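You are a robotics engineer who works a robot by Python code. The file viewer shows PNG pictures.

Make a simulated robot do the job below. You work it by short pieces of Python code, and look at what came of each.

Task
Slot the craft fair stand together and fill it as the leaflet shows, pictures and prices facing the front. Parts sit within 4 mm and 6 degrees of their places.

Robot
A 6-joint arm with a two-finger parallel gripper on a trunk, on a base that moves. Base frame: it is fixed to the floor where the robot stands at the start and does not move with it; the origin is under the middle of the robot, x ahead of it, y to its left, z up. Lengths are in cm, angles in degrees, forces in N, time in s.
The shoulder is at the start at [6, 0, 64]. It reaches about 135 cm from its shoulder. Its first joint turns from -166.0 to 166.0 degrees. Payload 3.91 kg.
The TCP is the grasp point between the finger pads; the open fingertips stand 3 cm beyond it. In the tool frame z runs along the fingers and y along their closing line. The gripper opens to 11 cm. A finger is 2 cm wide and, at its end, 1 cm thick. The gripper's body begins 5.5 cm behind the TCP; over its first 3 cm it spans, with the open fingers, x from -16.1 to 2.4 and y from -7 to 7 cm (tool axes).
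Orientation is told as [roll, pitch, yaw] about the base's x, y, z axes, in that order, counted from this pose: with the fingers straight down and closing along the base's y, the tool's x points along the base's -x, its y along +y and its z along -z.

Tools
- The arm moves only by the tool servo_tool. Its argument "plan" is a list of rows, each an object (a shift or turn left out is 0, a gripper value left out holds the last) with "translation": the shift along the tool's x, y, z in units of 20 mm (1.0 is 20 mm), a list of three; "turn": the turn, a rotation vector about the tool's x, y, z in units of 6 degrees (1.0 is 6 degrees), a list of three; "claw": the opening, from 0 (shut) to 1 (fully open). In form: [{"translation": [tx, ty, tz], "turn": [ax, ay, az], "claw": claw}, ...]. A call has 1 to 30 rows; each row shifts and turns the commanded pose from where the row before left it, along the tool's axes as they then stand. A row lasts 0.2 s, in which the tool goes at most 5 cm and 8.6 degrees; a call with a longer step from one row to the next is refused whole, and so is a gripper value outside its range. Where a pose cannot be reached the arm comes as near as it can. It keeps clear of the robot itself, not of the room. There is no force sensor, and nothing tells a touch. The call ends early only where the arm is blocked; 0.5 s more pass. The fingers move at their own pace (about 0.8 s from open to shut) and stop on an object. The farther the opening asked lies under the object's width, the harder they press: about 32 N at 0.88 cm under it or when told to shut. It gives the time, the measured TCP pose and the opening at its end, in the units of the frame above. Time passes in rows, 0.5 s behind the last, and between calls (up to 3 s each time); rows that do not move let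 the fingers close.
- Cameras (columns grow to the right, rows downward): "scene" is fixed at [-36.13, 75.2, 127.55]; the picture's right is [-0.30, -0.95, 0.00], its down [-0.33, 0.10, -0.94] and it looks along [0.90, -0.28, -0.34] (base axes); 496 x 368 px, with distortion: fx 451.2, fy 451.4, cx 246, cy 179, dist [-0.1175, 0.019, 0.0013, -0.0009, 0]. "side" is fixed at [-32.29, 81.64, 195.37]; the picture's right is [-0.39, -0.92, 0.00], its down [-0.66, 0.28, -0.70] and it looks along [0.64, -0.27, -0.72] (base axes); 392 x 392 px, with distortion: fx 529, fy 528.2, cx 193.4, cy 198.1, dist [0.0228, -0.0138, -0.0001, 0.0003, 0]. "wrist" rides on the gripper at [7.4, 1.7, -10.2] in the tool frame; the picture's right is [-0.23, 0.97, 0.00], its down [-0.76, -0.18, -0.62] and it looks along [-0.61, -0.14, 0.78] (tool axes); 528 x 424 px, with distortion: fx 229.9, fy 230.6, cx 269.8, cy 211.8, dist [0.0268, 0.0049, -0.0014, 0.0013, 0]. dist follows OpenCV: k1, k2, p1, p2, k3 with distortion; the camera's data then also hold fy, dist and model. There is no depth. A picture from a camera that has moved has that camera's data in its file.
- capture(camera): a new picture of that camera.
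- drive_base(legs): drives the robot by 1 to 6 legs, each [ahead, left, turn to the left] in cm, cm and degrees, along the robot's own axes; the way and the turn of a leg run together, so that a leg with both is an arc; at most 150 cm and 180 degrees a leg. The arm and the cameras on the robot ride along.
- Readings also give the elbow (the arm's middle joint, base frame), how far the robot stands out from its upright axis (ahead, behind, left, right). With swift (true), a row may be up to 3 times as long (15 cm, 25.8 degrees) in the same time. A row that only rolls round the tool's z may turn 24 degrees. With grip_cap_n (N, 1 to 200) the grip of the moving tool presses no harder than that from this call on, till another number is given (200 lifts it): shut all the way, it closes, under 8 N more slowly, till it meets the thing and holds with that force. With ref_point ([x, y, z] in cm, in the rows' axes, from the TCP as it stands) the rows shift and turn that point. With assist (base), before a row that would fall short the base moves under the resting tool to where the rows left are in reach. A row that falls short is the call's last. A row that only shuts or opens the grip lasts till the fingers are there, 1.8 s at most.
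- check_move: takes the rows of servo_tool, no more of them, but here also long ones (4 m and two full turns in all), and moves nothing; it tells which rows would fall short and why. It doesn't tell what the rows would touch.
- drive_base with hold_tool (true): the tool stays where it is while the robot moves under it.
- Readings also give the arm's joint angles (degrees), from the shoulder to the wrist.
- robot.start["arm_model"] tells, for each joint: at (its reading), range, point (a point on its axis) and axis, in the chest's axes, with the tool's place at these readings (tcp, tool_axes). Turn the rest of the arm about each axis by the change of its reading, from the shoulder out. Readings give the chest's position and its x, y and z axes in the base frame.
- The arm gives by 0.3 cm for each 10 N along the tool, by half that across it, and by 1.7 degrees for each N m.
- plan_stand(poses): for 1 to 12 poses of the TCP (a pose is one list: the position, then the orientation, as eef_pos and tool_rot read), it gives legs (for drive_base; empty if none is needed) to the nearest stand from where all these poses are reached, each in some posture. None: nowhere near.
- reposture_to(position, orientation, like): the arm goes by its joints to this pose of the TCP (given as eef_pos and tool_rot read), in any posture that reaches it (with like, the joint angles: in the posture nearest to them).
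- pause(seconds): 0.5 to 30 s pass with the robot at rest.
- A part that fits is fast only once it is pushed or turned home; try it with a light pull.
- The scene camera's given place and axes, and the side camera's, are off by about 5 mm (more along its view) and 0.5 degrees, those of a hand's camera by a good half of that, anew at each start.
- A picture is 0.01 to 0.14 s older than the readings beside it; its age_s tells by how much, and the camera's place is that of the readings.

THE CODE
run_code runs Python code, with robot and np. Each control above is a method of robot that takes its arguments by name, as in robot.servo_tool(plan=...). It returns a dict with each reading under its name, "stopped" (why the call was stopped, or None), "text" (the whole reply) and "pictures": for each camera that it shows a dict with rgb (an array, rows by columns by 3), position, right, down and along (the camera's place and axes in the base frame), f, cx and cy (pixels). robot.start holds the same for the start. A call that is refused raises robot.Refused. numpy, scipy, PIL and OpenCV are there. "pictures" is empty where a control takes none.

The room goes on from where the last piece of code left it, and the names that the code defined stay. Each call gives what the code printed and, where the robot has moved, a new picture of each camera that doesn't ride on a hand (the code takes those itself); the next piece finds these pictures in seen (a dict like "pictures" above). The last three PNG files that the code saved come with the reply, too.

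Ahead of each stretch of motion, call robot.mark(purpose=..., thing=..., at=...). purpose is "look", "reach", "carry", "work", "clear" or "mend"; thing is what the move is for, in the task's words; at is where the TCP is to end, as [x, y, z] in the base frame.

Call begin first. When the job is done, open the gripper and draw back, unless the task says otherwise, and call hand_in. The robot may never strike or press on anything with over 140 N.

Request:
begin()

```text
The code runs in /workdir/runs/start0.
time_s: 0.0
eef_pos: [11.76, 58.25, 109.48]
tool_rot: [0.0, 0.2, -0.1]
grip_width: 11.0
joint angles: [-84.5, -0.9, 0.0, 88.5, 0.0, 92.1, 84.5]
elbow: [6.52, 3.67, 123.16]
robot x, y, heading: [-0.03, 0.24, -0.1]
stands out: [30.5, 30.5, 65.2, 30.5]
chest position: [6.06, 0.12, 64.05]
chest axes: [[1.0, 0.0, -0.0011], [0.0, 1.0, -0.002], [0.0011, 0.002, 1.0]]
at 0 s; pictures: scene, side
```

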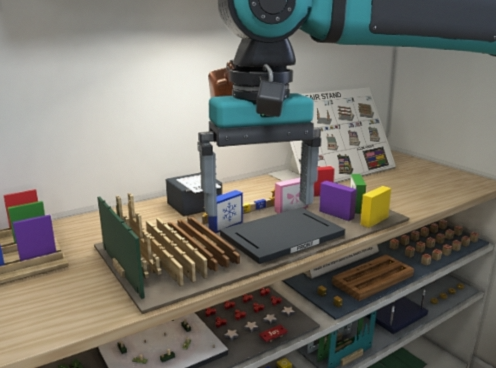

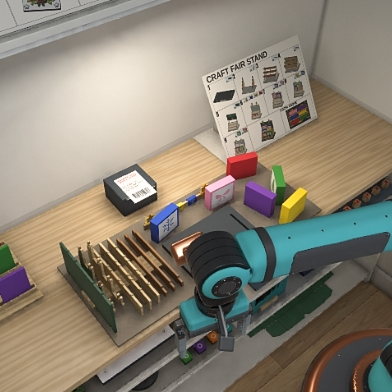

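```python
from PIL import Image
import cv2, os, json
print({k:(v if k not in('pictures',) else list(v.keys())) for k,v in robot.start.items()})
w=robot.capture(camera='wrist')
print(w['text'])
def up(a,s=2,name=None,crop=None):
    a=np.array(a)
    if crop: a=a[crop[1]:crop[3],crop[0]:crop[2]]
    b=cv2.resize(a,None,fx=s,fy=s,interpolation=cv2.INTER_CUBIC)
    if name: Image.fromarray(b).save(name)
    return b
print({k:v for k,v in w['pictures']['wrist'].items() if k!='rgb'})
up(w['pictures']['wrist']['rgb'],2,'w.png')
up(robot.start['pictures']['scene']['rgb'],3,'sc.png')
up(robot.start['pictures']['side']['rgb'],3,'si.png')
```

```text
{'stopped': None, 'text': 'time_s: 0.0\neef_pos: [11.76, 58.25, 109.48]\ntool_rot: [0.0, 0.2, -0.1]\ngrip_width: 11.0\njoint angles: [-84.5, -0.9, 0.0, 88.5, 0.0, 92.1, 84.5]\nelbow: [6.52, 3.67, 123.16]\nrobot x, y, heading: [-0.03, 0.24, -0.1]\nstands out: [30.5, 30.5, 65.2, 30.5]\nchest position: [6.06, 0.12, 64.05]\nchest axes: [[1.0, 0.0, -0.0011], [0.0, 1.0, -0.002], [0.0011, 0.002, 1.0]]', 'time_s': 0.0, 'eef_pos': [11.76, 58.25, 109.48], 'tool_rot': [0.0, 0.2, -0.1], 'grip_width': 11.0, 'joint angles': [-84.5, -0.9, 0.0, 88.5, 0.0, 92.1, 84.5], 'elbow': [6.52, 3.67, 123.16], 'robot x, y, heading': [-0.03, 0.24, -0.1], 'stands out': [30.5, 30.5, 65.2, 30.5], 'chest position': [6.06, 0.12, 64.05], 'chest axes': [[1.0, 0.0, -0.0011], [0.0, 1.0, -0.002], [0.0011, 0.002, 1.0]], 'pictures': ['scene', 'wrist', 'side'], 'arm_model': {'at': [-84.48, -0.87, 0.0, 88.54, 0.02, 92.12, 84.54], 'range': [[-164.0, 164.0], [-84.0, 118.0], [0.0, 0.0], [2.0, 147.0], [-164.0, 164.0], [-115.0, 115.0], [-172.0, 172.0]], 'point': [[-0.06, -0.1, -14.94], [-0.07, -0.13, 0.06], [-0.12, -0.43, 17.84], [0.22, 3.46, 59.41], [1.88, 20.68, 64.78], [5.45, 57.68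, 66.37], [5.46, 57.72, 59.37]], 'axis': [[0.0011, 0.002, -1.0], [-0.9954, 0.0962, -0.0009], [0.0, 0.0, 0.0], [-0.9954, 0.0962, -0.0009], [0.096, 0.9945, 0.0427], [-0.9954, 0.0962, -0.0005], [0.0011, 0.0057, -1.0]], 'slides': [False, False, False, False, False, False, False], 'tcp': [5.47, 57.8, 45.87], 'tool_axes': [[-1.0, 0.001, -0.0011], [0.001, 1.0, 0.0057], [0.0011, 0.0057, -1.0]]}}
taken
{'position': array([  4.49,  60.  , 119.73]), 'right': array([2.283e-01, 9.736e-01, 7.000e-04]), 'down': array([ 0.7619, -0.1791,  0.6224]), 'along': array([ 0.6061, -0.1416, -0.7827]), 'f': 229.9, 'cx': 269.8, 'cy': 211.8, 'fy': 230.6, 'dist': array([ 0.0268,  0.0049, -0.0014,  0.0013,  0.    ]), 'model': 'radial', 'age_s': 0.022}
at 0 s; pictures: w.png, sc.png, si.png
```

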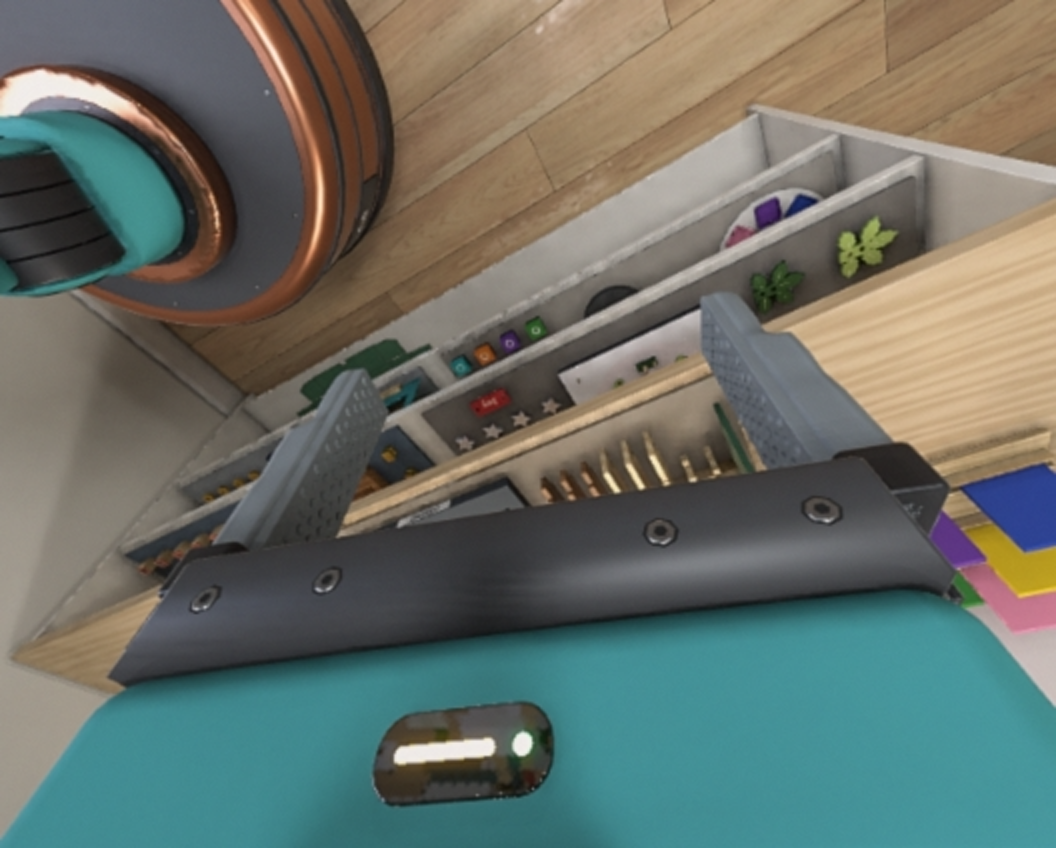

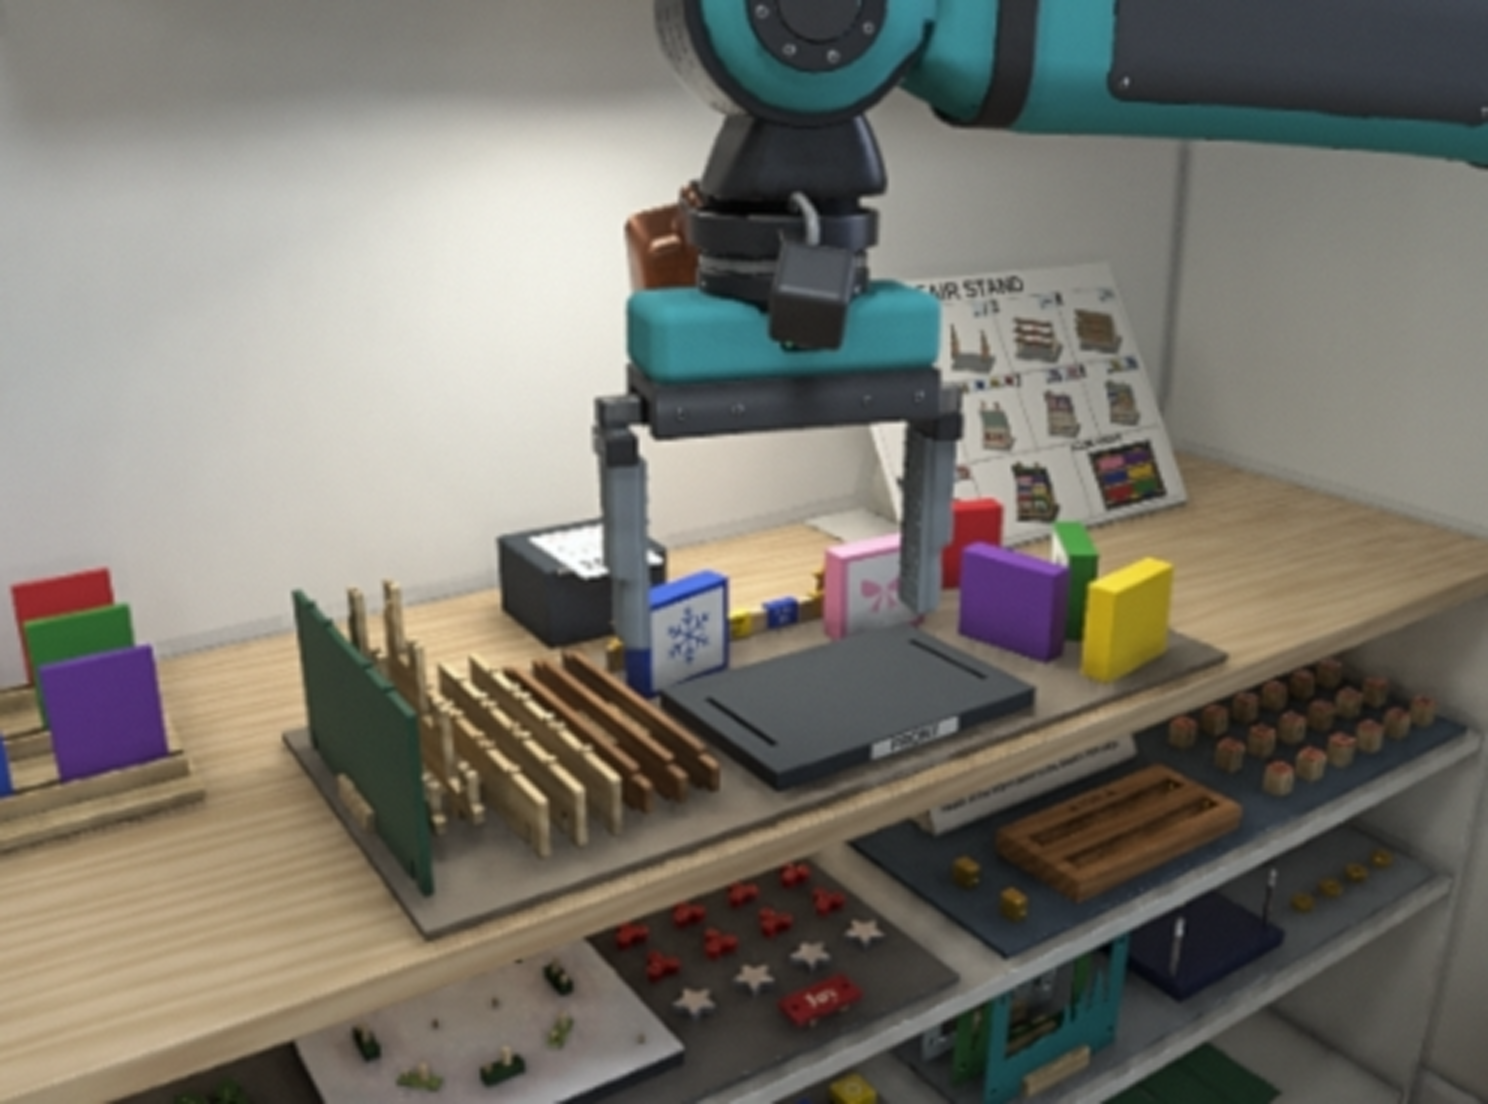

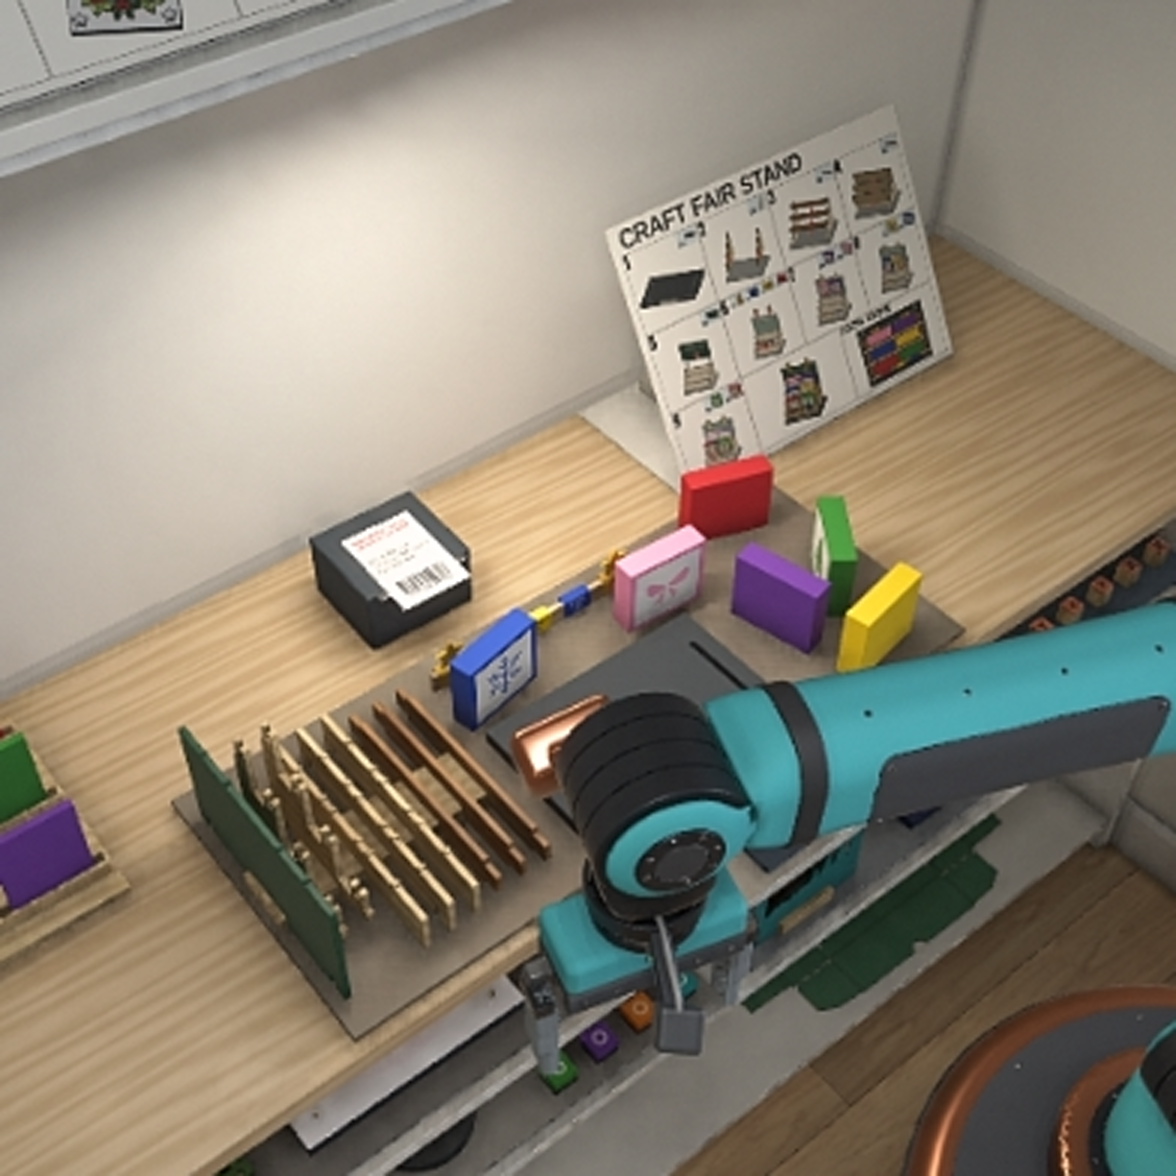

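```python
from scipy.spatial.transform import Rotation as Rot
def K(p): return np.array([[p['f'],0,p['cx']],[0,p.get('fy',p['f']),p['cy']],[0,0,1.]])
def Rm(p):
    M=np.array([p['right'],p['down'],p['along']],float)
    u,_,vt=np.linalg.svd(M); return u@vt
def ray(p,uv):
    x=cv2.undistortPointsIter(np.array([[uv]],float),K(p),np.array(p['dist'],float),None,None,(3,100,1e-9))[0,0]
    d=Rm(p).T@np.array([x[0],x[1],1]); return d/np.linalg.norm(d)
def proj(p,X):
    X=np.atleast_2d(np.array(X,float)); C=(X-np.array(p['position']))@Rm(p).T
    return cv2.projectPoints(C,np.zeros(3),np.zeros(3),K(p),np.array(p['dist'],float))[0][:,0]
def onz(p,uv,z):
    d=ray(p,uv);o=np.array(p['position']);return o+d*(z-o[2])/d[2]
def tri(*obs):
    A=np.zeros((3,3));b=np.zeros(3)
    for p,uv in obs:
        d=ray(p,uv);M=np.eye(3)-np.outer(d,d);A+=M;b+=M@np.array(p['position'])
    X=np.linalg.solve(A,b)
    return X,[float(np.round(np.linalg.norm(proj(p,X)[0]-uv),1)) for p,uv in obs]
np.set_printoptions(precision=2,suppress=True,linewidth=160)
S0=robot.start['pictures']['scene'];D0=robot.start['pictures']['side']
for p in (S0,D0): print({k:v for k,v in p.items() if k!='rgb'})
def u3(x,y): return ((x+.5)/3-.5,(y+.5)/3-.5)
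pts={'mat FL':((428,938),(357,1037)),'mat BL':((283,737),(173,803)),'mat FR':((1225,655),(963,631)),
'base BL top':((662,690),(487,735)),'base BR top':((912,626),(690,617)),
'leaf TR':((1107,262),(892,105)),'leaf BR':((1187,499),(953,355)),
'sign top far':((296,591),(182,728)),'sign bottom near':((428,893),(347,995)),'yellow top':((1171,565),(920,573)),'red top':((1001,503),(771,461)),
'box top':((499,538),(310,540))}
for k,(a,b) in pts.items(): print(k,*tri((S0,u3(*a)),(D0,u3(*b))))
# average several still pictures for less grain
def avg(cam,n=6):
    ps=[robot.capture(camera=cam)['pictures'][cam] for _ in range(n)]
    p=dict(ps[-1]);p['rgb']=np.mean([q['rgb'] for q in ps],0).round().astype(np.uint8);return p
Sa=avg('scene');Da=avg('side')
up(Da['rgb'],8,'a.png',(195,25,325,165));up(Sa['rgb'],7,'b.png',(85,180,265,320));up(Da['rgb'],7,'c.png',(50,190,220,350))
```

```text
{'position': array([-36.13,  75.2 , 127.55]), 'right': array([-0.3 , -0.95,  0.  ]), 'down': array([-0.33,  0.1 , -0.94]), 'along': array([ 0.9 , -0.28, -0.34]), 'f': 451.2, 'cx': 246.0, 'cy': 179.0, 'fy': 451.4, 'dist': array([-0.12,  0.02,  0.  , -0.  ,  0.  ]), 'model': 'radial', 'age_s': 0.017}
{'position': array([-32.29,  81.64, 195.37]), 'right': array([-0.39, -0.92,  0.  ]), 'down': array([-0.66,  0.28, -0.7 ]), 'along': array([ 0.64, -0.27, -0.72]), 'f': 529.0, 'cx': 193.4, 'cy': 198.1, 'fy': 528.2, 'dist': array([ 0.02, -0.01, -0.  ,  0.  ,  0.  ]), 'model': 'radial', 'age_s': 0.027}
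mat FL [34.15 73.08 77.06] [1.8, 1.3]
mat BL [63.49 81.6  77.  ] [1.4, 1.2]
mat FR [52.38  3.36 78.14] [2.8, 2.4]
base BL top [57.46 52.59 79.78] [2.5, 2.1]
base BR top [63.93 28.27 79.38] [2.7, 2.4]
leaf TR [107.88 -17.02 103.44] [1.6, 1.7]
leaf BR [ 92.46 -20.83  77.4 ] [2.1, 2.1]
sign top far [60.18 79.1  90.38] [1.5, 1.3]
sign bottom near [37.65 72.72 77.91] [2.0, 1.5]
yellow top [54.7   8.44 86.29] [2.7, 2.4]
red top [75.75 13.59 85.62] [2.3, 2.1]
box top [85.08 61.23 83.89] [1.9, 1.8]
at 0 s; pictures: a.png, b.png, c.png
```

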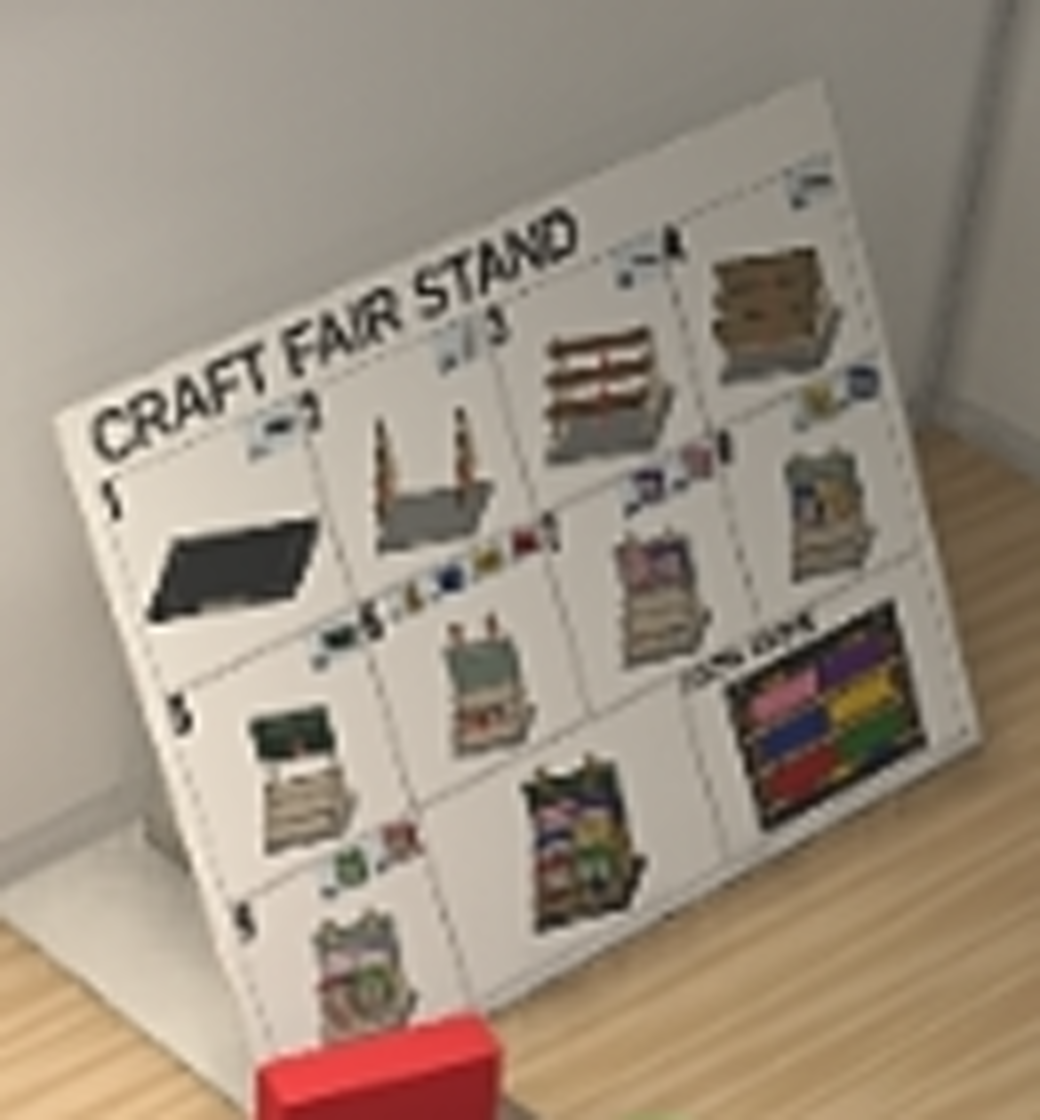

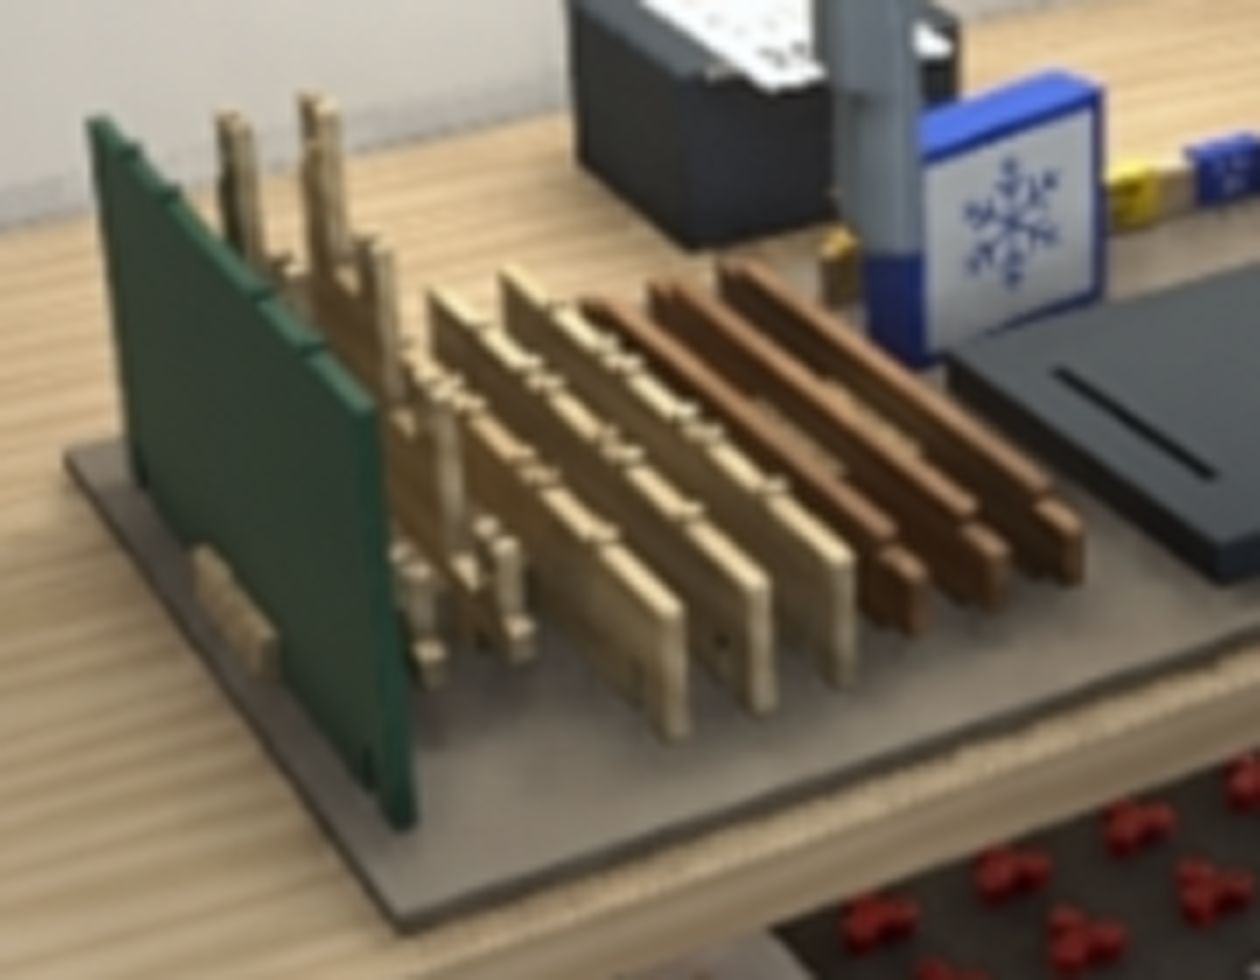

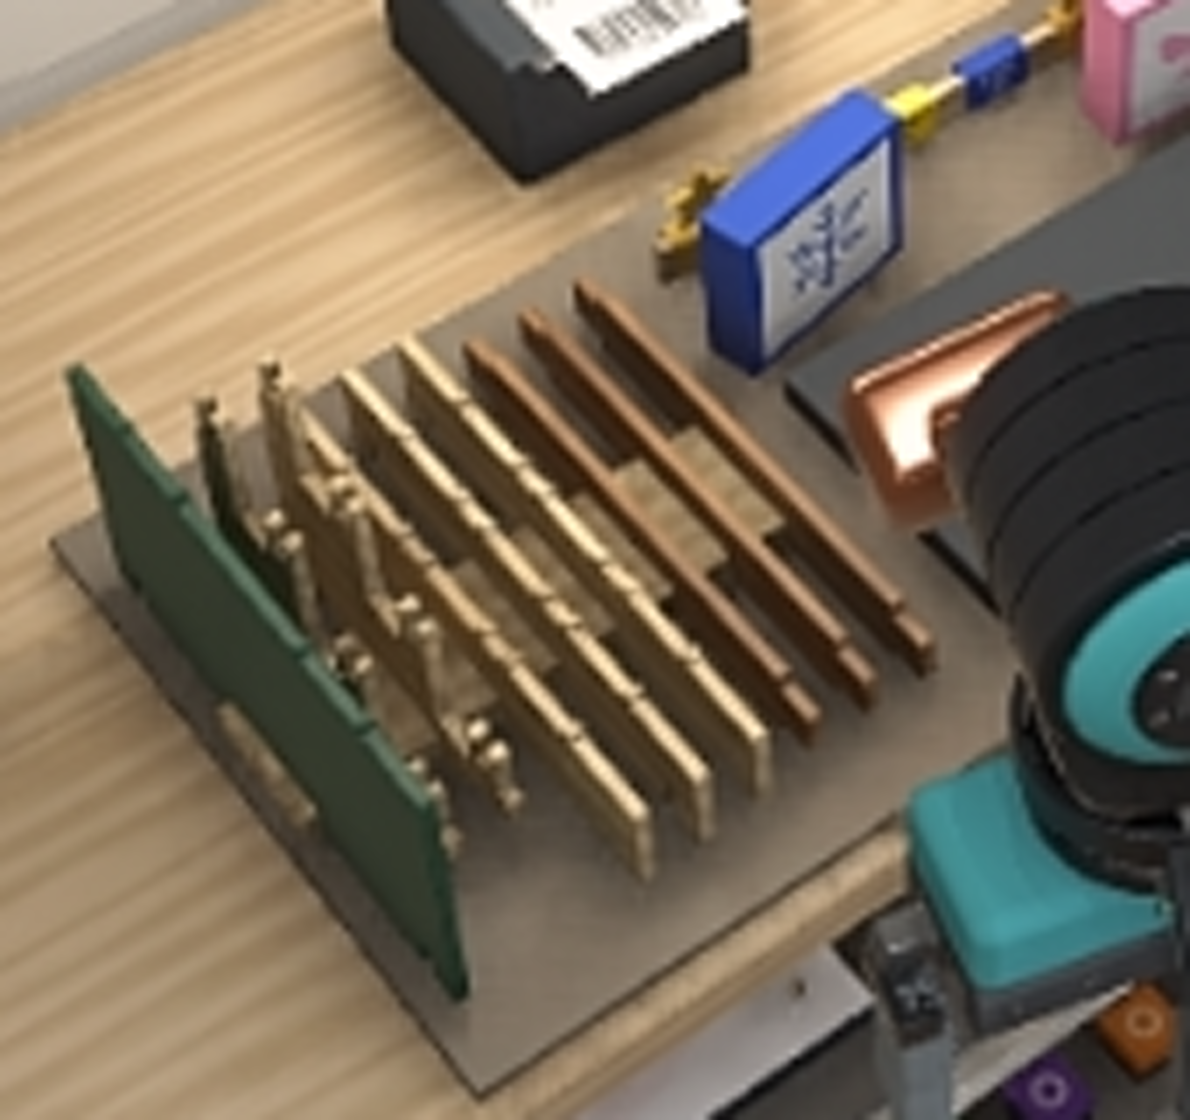

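```python
print('orange',tri((S0,u3(630,225)),(D0,u3(515,745))))
print('teal corner',tri((S0,u3(630,300)),(D0,u3(541,912))))
print('finger tip',tri((S0,u3(630,648)),(D0,u3(547,1072))))
TR=np.array([107.88,-17.02,103.44]);BR=np.array([92.46,-20.83,77.4])
TL=onz(D0,u3(606,232),103.2);print(TL, np.linalg.norm(TL-TR),np.degrees(np.arctan2(*(TL-TR)[[1,0]])))
print(onz(D0,u3(580,411),77.2),onz(D0,u3(0,700),77),onz(D0,u3(935,232),77))
print(robot.start['pictures']['wrist']['position'],robot.start['pictures']['wrist']['along'].tolist())
R0=np.diag([-1.,1,-1])
def RfromRPY(rpy): return Rot.from_euler('xyz',rpy,degrees=True).as_matrix()@R0
def RPY(R): return Rot.from_matrix(R@R0.T).as_euler('xyz',degrees=True)
Rt=RfromRPY(robot.start['tool_rot']);W0=w['pictures']['wrist']
print(Rt.T@(W0['position']-np.array(robot.start['eef_pos'])),(Rm(W0)@Rt).round(4).tolist())
print(W0['right'].tolist(),W0['down'].tolist(),W0['position'].tolist(),S0['along'].tolist())
print([m for m in dir(robot) if not m.startswith('_')])
import time
```

```text
orange (array([ 24.84,  61.47, 120.  ]), [2.4, 1.8])
teal corner (array([ 14.19,  64.04, 118.48]), [3.3, 2.2])
finger tip (array([ 11.46,  65.02, 105.27]), [3.1, 2.0])
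[ 97.4   23.97 103.2 ] 42.30529301285841 104.33776532120281
[100.88  25.44  77.2 ] [82.31 94.6  77.  ] [117.11 -32.72  77.  ]
[  4.49  60.   119.73] [0.6061, -0.1416, -0.7827]
[  7.31   1.74 -10.22] [[-0.2266, 0.974, -0.0015], [-0.7601, -0.1778, -0.6251], [-0.6091, -0.1405, 0.7806]]
[0.2283, 0.9736, 0.0007] [0.7619, -0.1791, 0.6224] [4.49, 60.0, 119.73] [0.896, -0.2833, -0.3419]
['Refused', 'start']
at 0 s; pictures: none, as the robot has not moved
```

```python
import pickle
A0=np.radians(15.0)
TF=Rot.from_euler('z',A0).as_matrix()      # table axes u (depth), v (left), z
def T2B(q): return TF@np.array(q,float)
def B2T(p): return np.array(p,float)@TF
def RT(yaw=0,pitch=0,roll=0):
    # yaw about z from table axes; pitch>0 points the fingers toward tool -x; roll about the tool's x
    return TF@Rot.from_euler('z',yaw,degrees=True).as_matrix()@Rot.from_euler('y',-pitch,degrees=True).as_matrix()@Rot.from_euler('x',roll,degrees=True).as_matrix()@R0
ST=dict(p=np.array(robot.start['eef_pos'],float),R=RfromRPY(robot.start['tool_rot']),claw=1.0,last=robot.start)
def meas(r=None):
    r=r or ST['last'];return np.array(r['eef_pos'],float),RfromRPY(r['tool_rot'])
def dense(wps,blend):
    # wps: list of dict(p,R,claw,v); corner blending in position and turn
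    P=[w_['p'] for w_ in wps];n=len(wps)
    Rs=[Rot.from_matrix(w_['R']) for w_ in wps]
    def at(i,t): return P[i]+(P[i+1]-P[i])*t, Rs[i]*Rot.from_rotvec((Rs[i].inv()*Rs[i+1]).as_rotvec()*t)
    L=[max(np.linalg.norm(P[i+1]-P[i]),1e-6) for i in range(n-1)]
    b=[0]+[min(wps[i].get('b',blend),L[i-1]*.45,L[i]*.45) for i in range(1,n-1)]+[0]
    out=[]
    for i in range(n-1):
        t0=b[i]/L[i];t1=1-b[i+1]/L[i]
        for t in np.linspace(t0,t1,60): out.append((*at(i,t),i+t,wps[i+1]['v']))
        if i<n-2 and b[i+1]>1e-4:
            t2=b[i+1]/L[i+1]
            for s in np.linspace(0,1,30)[1:-1]:
                pa,Ra=at(i,t1+(1-t1)*s);pb,Rb=at(i+1,t2*s)
                out.append((pa+(pb-pa)*s,Ra*Rot.from_rotvec((Ra.inv()*Rb).as_rotvec()*s),i+1+(t1-1)*(1-s)+t2*s,wps[i+1]['v']*(1-s)+wps[i+2]['v']*s))
    return out
def plan(wps,blend=3.0,wmax=7.8,acc=1.6):
    W=[dict(p=ST['p'],R=ST['R'],claw=ST['claw'],v=4)]
    for w_ in wps:
        d=dict(p=W[-1]['p'],R=W[-1]['R'],claw=W[-1]['claw'],v=4.2);d.update(w_);d['p']=np.array(d['p'],float);W.append(d)
    D=dense(W,blend)
    ds=np.array([max(np.linalg.norm(D[i+1][0]-D[i][0]),np.degrees((D[i][1].inv()*D[i+1][1]).magnitude())*4.2/wmax,1e-7) for i in range(len(D)-1)])
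    v=np.array([d[3] for d in D],float);v[0]=min(v[0],.8);v[-1]=min(v[-1],.5)
    for i in range(len(ds)): v[i+1]=min(v[i+1],np.sqrt(v[i]**2+2*acc*ds[i]))
    for i in range(len(ds)-1,-1,-1): v[i]=min(v[i],np.sqrt(v[i+1]**2+2*acc*ds[i]))
    t=np.r_[0,np.cumsum(ds/((v[1:]+v[:-1])/2))];N=max(1,int(np.ceil(t[-1]-1e-6)))
    poses=[]
    for tk in np.linspace(0,t[-1],N+1)[1:]:
        j=min(np.searchsorted(t,tk)-1,len(D)-2);j=max(j,0);s=np.clip((tk-t[j])/(t[j+1]-t[j]),0,1)
        p=D[j][0]+(D[j+1][0]-D[j][0])*s;R=D[j][1]*Rot.from_rotvec((D[j][1].inv()*D[j+1][1]).as_rotvec()*s)
        par=D[j][2]+(D[j+1][2]-D[j][2])*s
        poses.append((p,R.as_matrix(),float(np.interp(par,range(len(W)),[w_['claw'] for w_ in W]))))
    return poses
def torows(poses):
    p,R=ST['p'],ST['R'];rows=[]
    for q,Q,c in poses:
        rows.append(dict(translation=(R.T@(q-p)/2).tolist(),turn=(np.degrees(Rot.from_matrix(R.T@Q).as_rotvec())/6).tolist(),claw=float(np.clip(c,0,1))));p,R=q,Q
    return rows
LOG=[]
def report():
    r=ST['last'];p,R=meas()
    print('t %.1f  TCP(table)'%r['time_s'],B2T(p),'err(table)',B2T(p-ST['p']),'rot err(table)',B2T(np.degrees(Rot.from_matrix(R@ST['R'].T).as_rotvec())),'grip',r['grip_width'],'J',r['joint angles'],'STOP' if r['stopped'] else '',r['stopped'] or '')
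def run(poses,**kw):
    while poses:
        k=len(poses) if len(poses)<=30 else (30 if len(poses)>=40 else len(poses)-10)
        ch,poses=poses[:k],poses[k:]
        r=robot.servo_tool(plan=torows(ch),**kw);ST['last']=r
        ST['p'],ST['R'],ST['claw']=ch[-1]
        LOG.append((ST['p'].copy(),ST['R'].copy(),ST['claw'],{k_:v for k_,v in r.items() if k_!='pictures'}))
        if r['stopped']: print(r['text']);break
    report();return ST['last']
def go(wps,blend=3.0,**kw): return run(plan(wps,blend),**kw)
def check(wps,blend=3.0):
    P=plan(wps,blend);print(len(P),'rows');k=int(np.ceil(len(P)/30));P=P[::-1][::k][::-1]
    print(robot.check_move(plan=torows(P))['text'])
def mark(purpose,thing,p): robot.mark(purpose=purpose,thing=thing,at=[round(float(x),1) for x in p])
PIC={}
def snap(name,n=4,cam='wrist'):
    p=avg(cam,n);p['tcp'],p['R']=meas();p['grip']=ST['last']['grip_width'];p['cmd']=(ST['p'].copy(),ST['R'].copy());PIC[name]=p
    pickle.dump(PIC,open('pics.pkl','wb'));return p
W0['tcp'],W0['R']=meas();W0['grip']=11.0;PIC['w0']=W0;PIC['S0']=Sa;PIC['D0']=Da
tgt=T2B([60,46,98.5])
wp=[dict(p=tgt,R=RT())]
check(wp)
mark('look','leaflet (parts rack on the way)',tgt)
r=go(wp);print(r['text'])
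p=snap('L1');up(p['rgb'],3,'a.png')
```

```text
11 rows
every row is in reach
t 3.5  TCP(table) [59.79 46.01 98.69] err(table) [-0.21  0.01  0.19] rot err(table) [-0.  -0.2 -0.2] grip 11.0 J [-56.5, 11.7, 0.0, 84.8, -0.2, 83.2, 41.7]  
time_s: 3.5
eef_pos: [45.84, 59.92, 98.69]
tool_rot: [0.0, -0.2, 14.8]
grip_width: 11.0
joint angles: [-56.5, 11.7, 0.0, 84.8, -0.2, 83.2, 41.7]
elbow: [15.24, 13.85, 121.1]
joints allow a turn about the tool's z of: [130.0, -210.0]
robot x, y, heading: [-0.03, 0.24, -0.1]
stands out: [62.7, 30.5, 66.9, 30.5]
chest position: [6.12, 0.14, 63.82]
chest axes: [[1.0, 0.0, -0.0027], [0.0, 1.0, -0.0026], [0.0027, 0.0026, 1.0]]
at 4 s; pictures: scene, side, a.png
```

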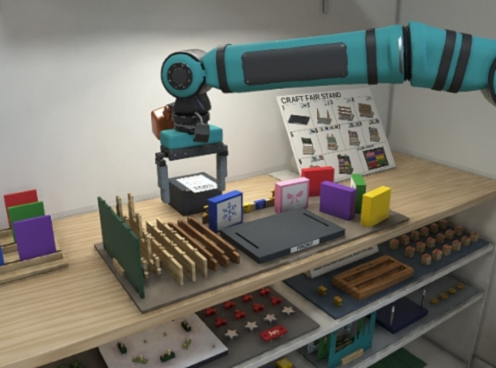

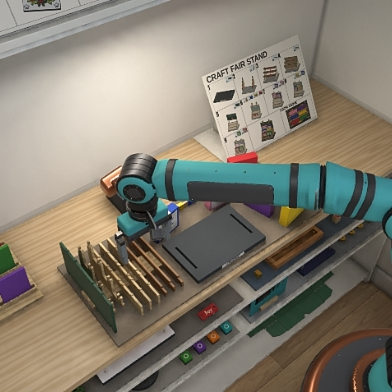

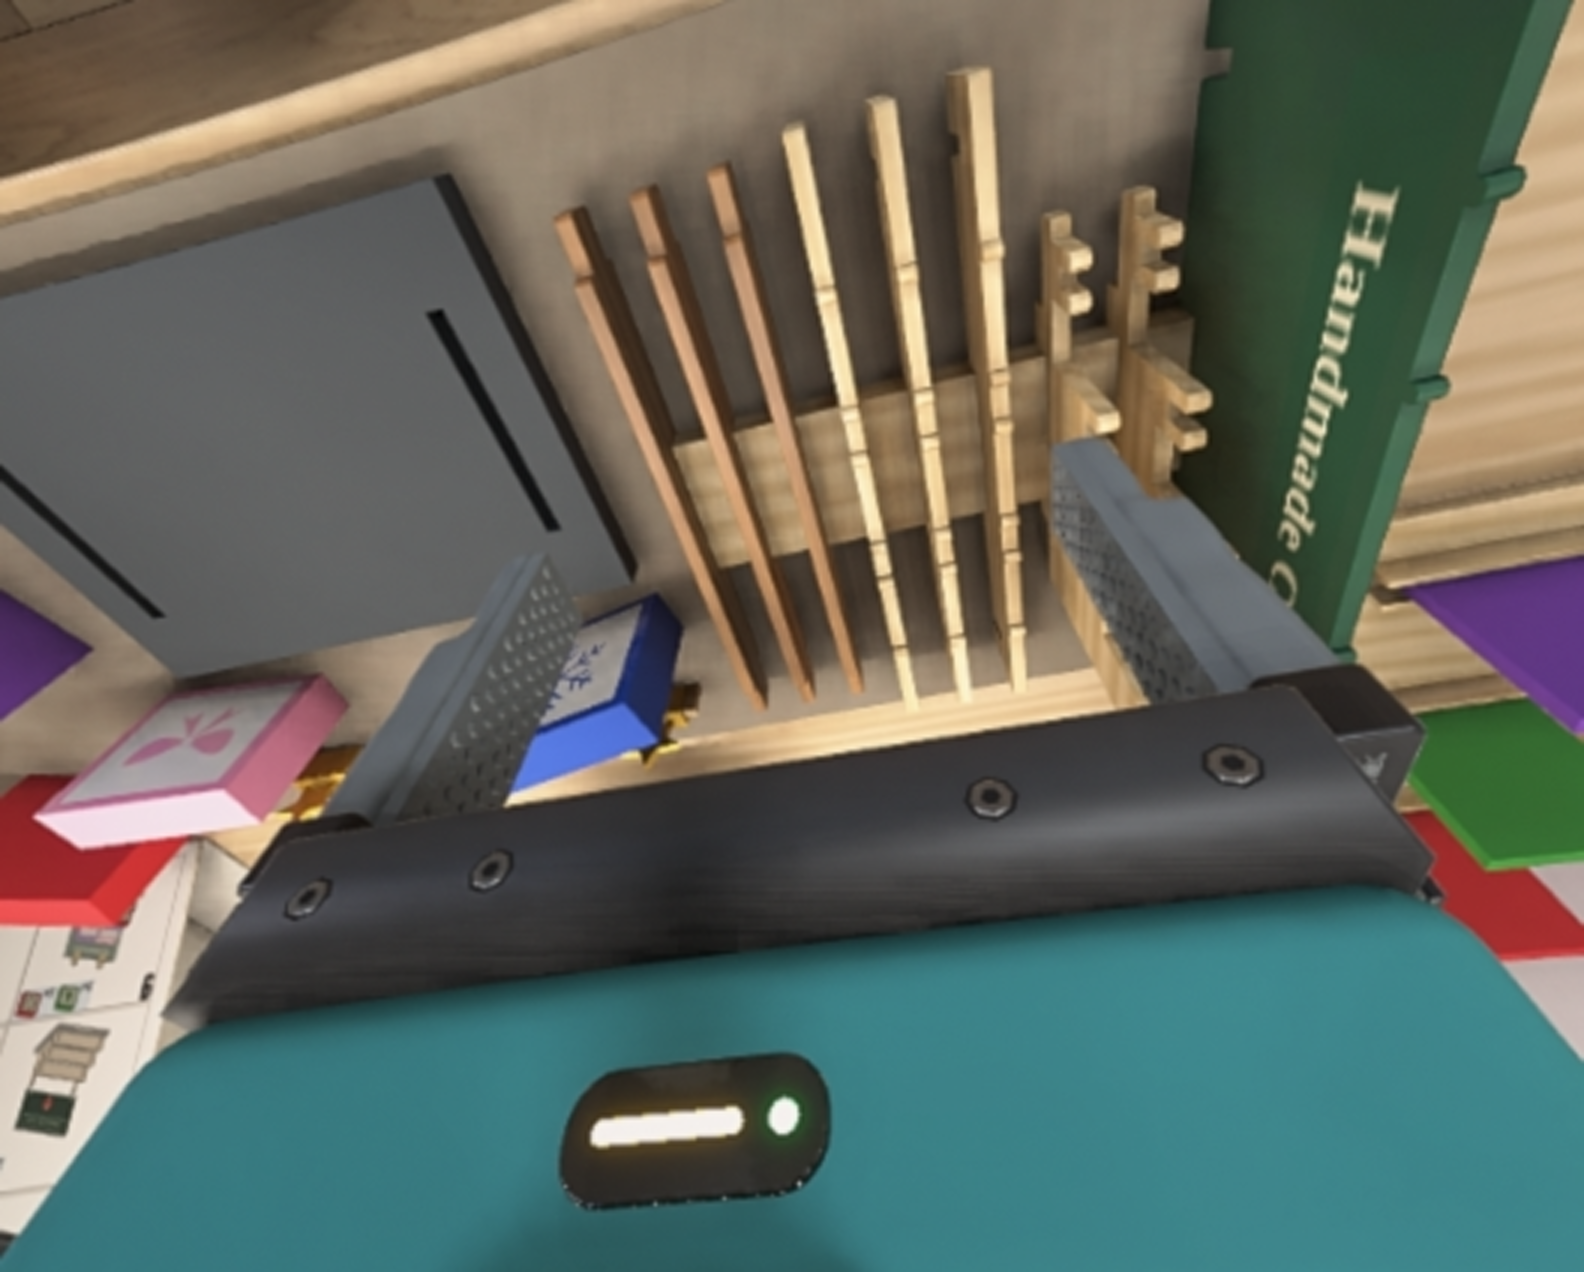

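```python
PIC['S1']=avg('scene');PIC['D1']=avg('side')
tgt=T2B([65,20,96.5])
mark('look','leaflet (base and price tags on the way)',tgt)
r=go([dict(p=tgt,R=RT(0,3))])
p=snap('L2');up(p['rgb'],3,'a.png')
```

```text
t 5.8  TCP(table) [64.84 19.9  96.78] err(table) [-0.16 -0.1   0.28] rot err(table) [ 0.5  -0.   -0.17] grip 11.0 J [-35.2, 2.1, 0.0, 98.6, -0.7, 76.2, 20.5]
at 6 s; pictures: scene, side, a.png
```

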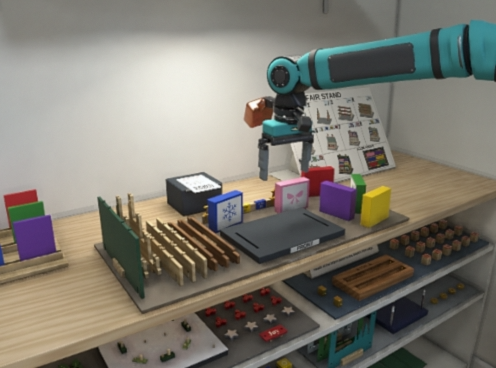

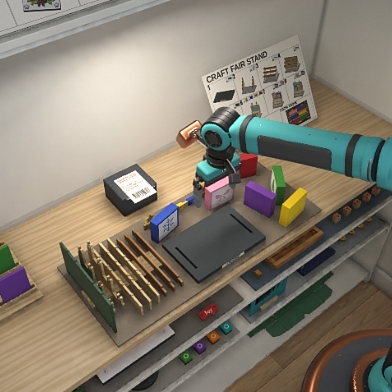

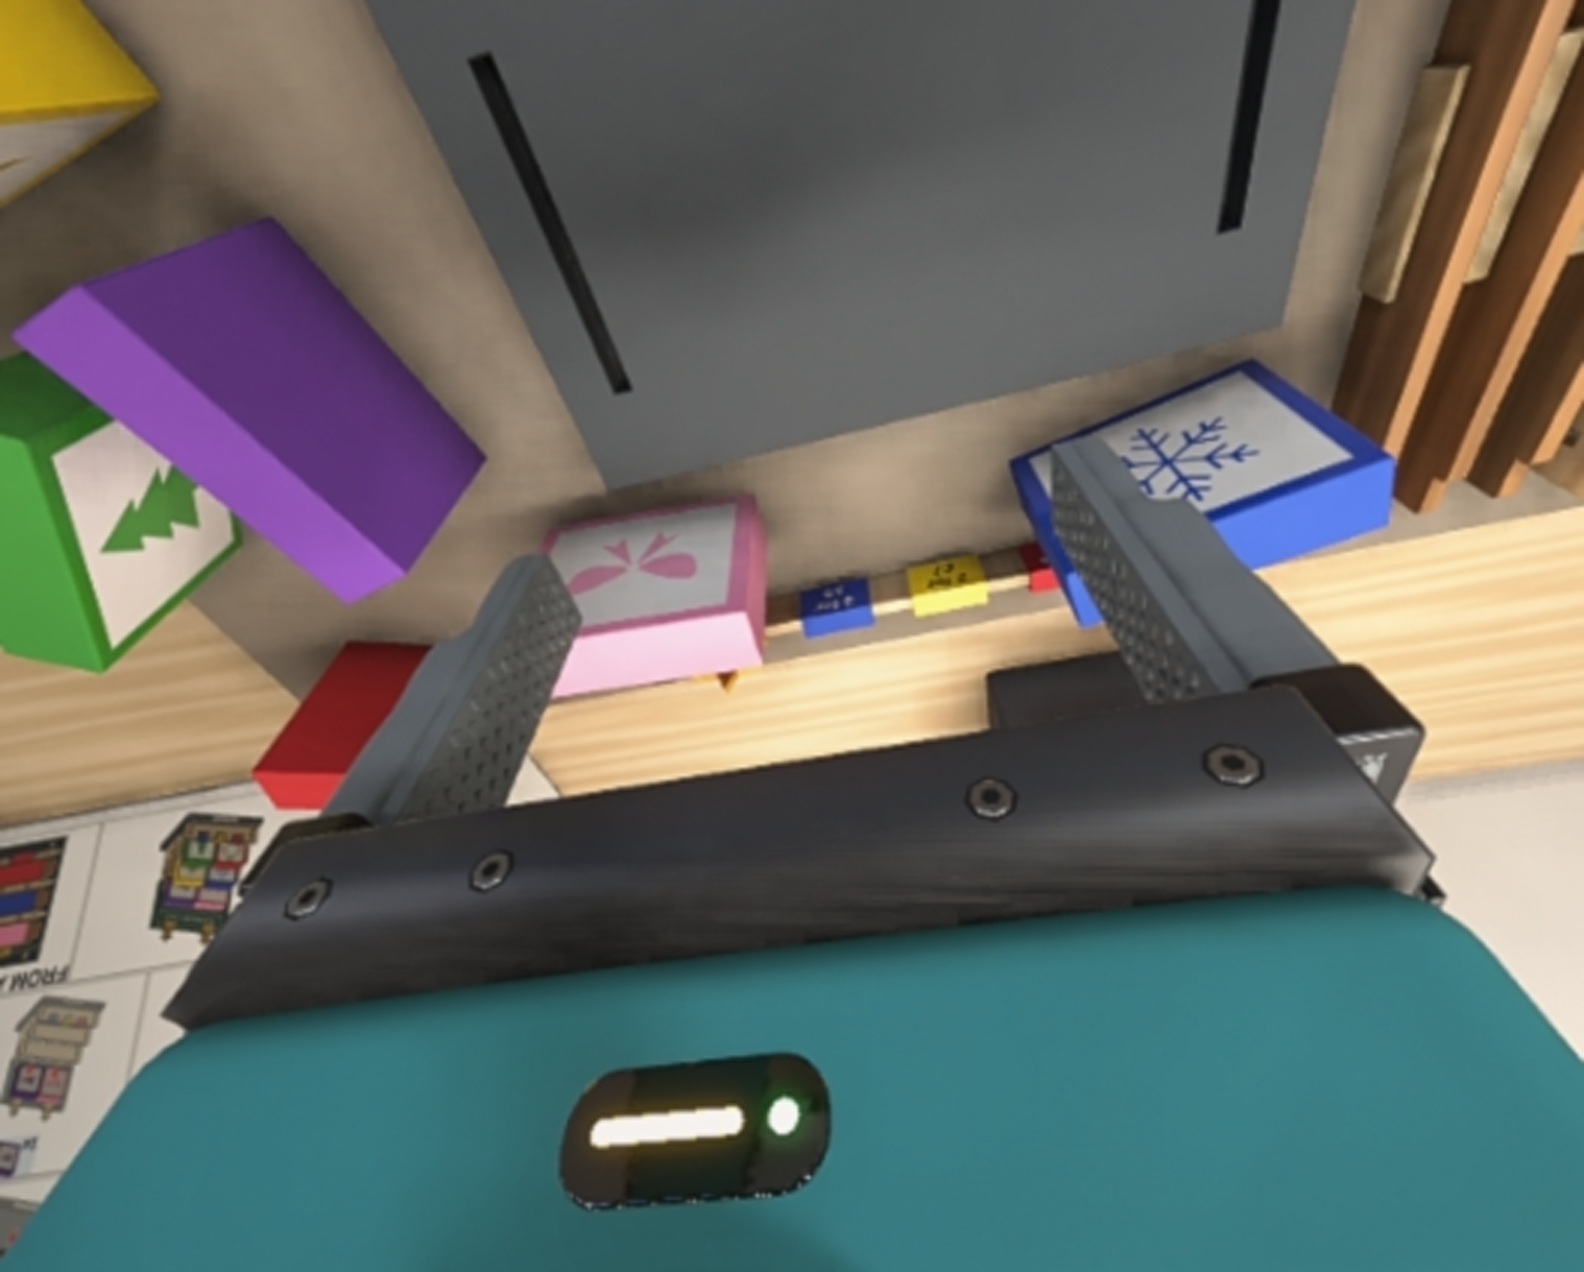

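```python
def u8(x,y,x0,y0,s=8): return (x0+(x+.5)/s-.5,y0+(y+.5)/s-.5)
for a,b in [((103,822),(733,872)),((148,975),(681,680))]:
    X,e=tri((PIC['L2'],u3(*a)),(Da,u8(*b,195,25)));print(B2T(X),e)
Lb=np.array([84.0,-23,78.0]);Lup=np.array([15.9,0,26.0]);Lup/=np.linalg.norm(Lup);Ln=np.array([-Lup[2],0,Lup[0]])
HAND=np.array([[x,y,z] for x,y,z in [(1,6.5,3),(-1,6.5,3),(1,-6.5,3),(-1,-6.5,3),(2.4,7,-5.5),(2.4,-7,-5.5),(-16.1,7,-5.5),(-16.1,-7,-5.5),(-17,6,-14),(10,2,-8)]],float)
CAM=np.array([7.31,1.74,-10.22])
def leafpose(s,v,d,pitch):
    R=RT(0,pitch);c=Lb+Lup*s+Ln*d;c[1]=v
    p=T2B(c)-R@CAM;H=B2T(p+HAND@R.T)
    print('tcp',B2T(p),'clear',((H-Lb)@Ln).round(1),'minz',H[:,2].min().round(1),'v',H[:,1].min().round(1),H[:,1].max().round(1));return p,R
P1=leafpose(9.5,-22,18,37);P2=leafpose(19,-21,18,40)
check([dict(p=T2B([70,-2,99]),R=RT(0,20)),dict(p=P1[0],R=P1[1]),dict(p=P2[0],R=P2[1])])
```

```text
[ 79.59 -21.6   84.24] [0.5, 0.2]
[ 88.22 -25.46  87.63] [5.6, 2.6]
tcp [ 85.59 -23.74  91.73] clear [ 3.4  2.7  3.4  2.7 11.8 11.8  5.   5.  12.6 16.9] minz 88.7 v -30.7 -16.7
tcp [ 90.73 -22.74 100.47] clear [ 3.5  2.8  3.5  2.8 12.  12.   6.1  6.1 13.8 16.8] minz 97.5 v -29.7 -15.7
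16 rows
every row is in reach
at 6 s; pictures: scene, side
```

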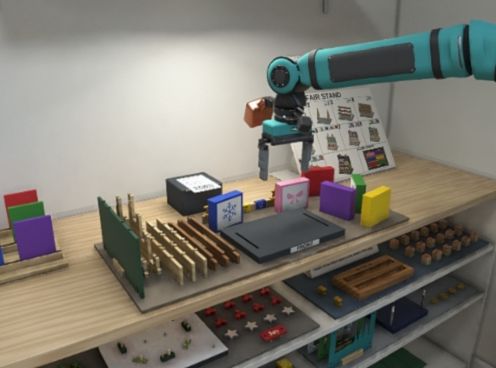

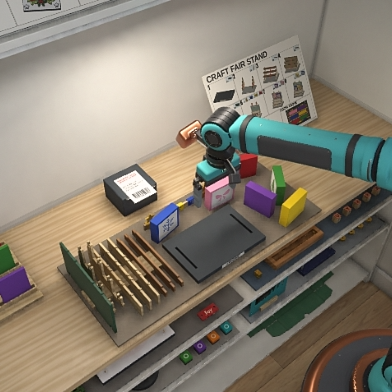

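```python
from scipy.optimize import least_squares
L1,L2=PIC['L1'],PIC['L2']
for k,a,b in [('slotL',(553,529),(1230,231)),('slotR',(158,617),(625,392)),('BL',(630,578),(1283,325)),('BR',(176,677),(608,490)),('pink bot',(322,675),(753,495)),('pink top',(258,818),(748,610)),('blue bot',(657,596),(1253,361)),('purple',(92,649),(486,458))]:
    X,e=tri((L1,u3(*a)),(L2,u3(*b)));print(k,B2T(X),e,'scene',proj(Sa,X)[0]*3+1,'side',proj(Da,X)[0]*3+1)
for z in (77.5,78,78.5): print(z,B2T(onz(L2,u3(103,822),z+.4)),B2T(onz(Da,u8(733,872,195,25),z+.4)),B2T(onz(L2,u3(0,828),z)),B2T(onz(L2,u3(250,780),z)))
up(PIC['S1']['rgb'],3,'a.png');up(PIC['D1']['rgb'],3,'b.png')
```

```text
slotL [64.8  33.22 82.37] [0.8, 1.1] scene [712.21 673.23] side [543.7  730.51]
slotR [64.89 13.39 82.61] [0.5, 0.6] scene [912.58 614.89] side [706.68 630.66]
BL [68.1  35.43 82.28] [1.3, 1.8] scene [665.83 665.39] side [503.01 720.65]
BR [68.26 11.22 82.61] [0.5, 0.7] scene [907.18 596.65] side [700.75 600.98]
pink bot [70.87 16.21 80.8 ] [0.0, 0.1] scene [842.65 618.08] side [644.31 621.  ]
pink top [72.13 16.29 88.19] [6.1, 8.1] scene [835.44 534.17] side [637.55 561.29]
blue bot [70.11 35.62 80.72] [0.0, 0.1] scene [651.54 674.58] side [489.29 719.19]
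purple [66.67  6.44 80.93] [0.3, 0.4] scene [959.86 608.87] side [746.5  600.52]
77.5 [ 86.15 -33.92  77.9 ] [ 84.61 -27.79  77.9 ] [ 85.35 -41.2   77.5 ] [ 85.15 -22.38  77.5 ]
78 [ 85.64 -32.95  78.4 ] [ 84.21 -27.3   78.4 ] [ 84.86 -40.12  78.  ] [ 84.66 -21.62  78.  ]
78.5 [ 85.13 -31.99  78.9 ] [ 83.8  -26.81  78.9 ] [ 84.37 -39.04  78.5 ] [ 84.18 -20.87  78.5 ]
at 6 s; pictures: a.png, b.png
```

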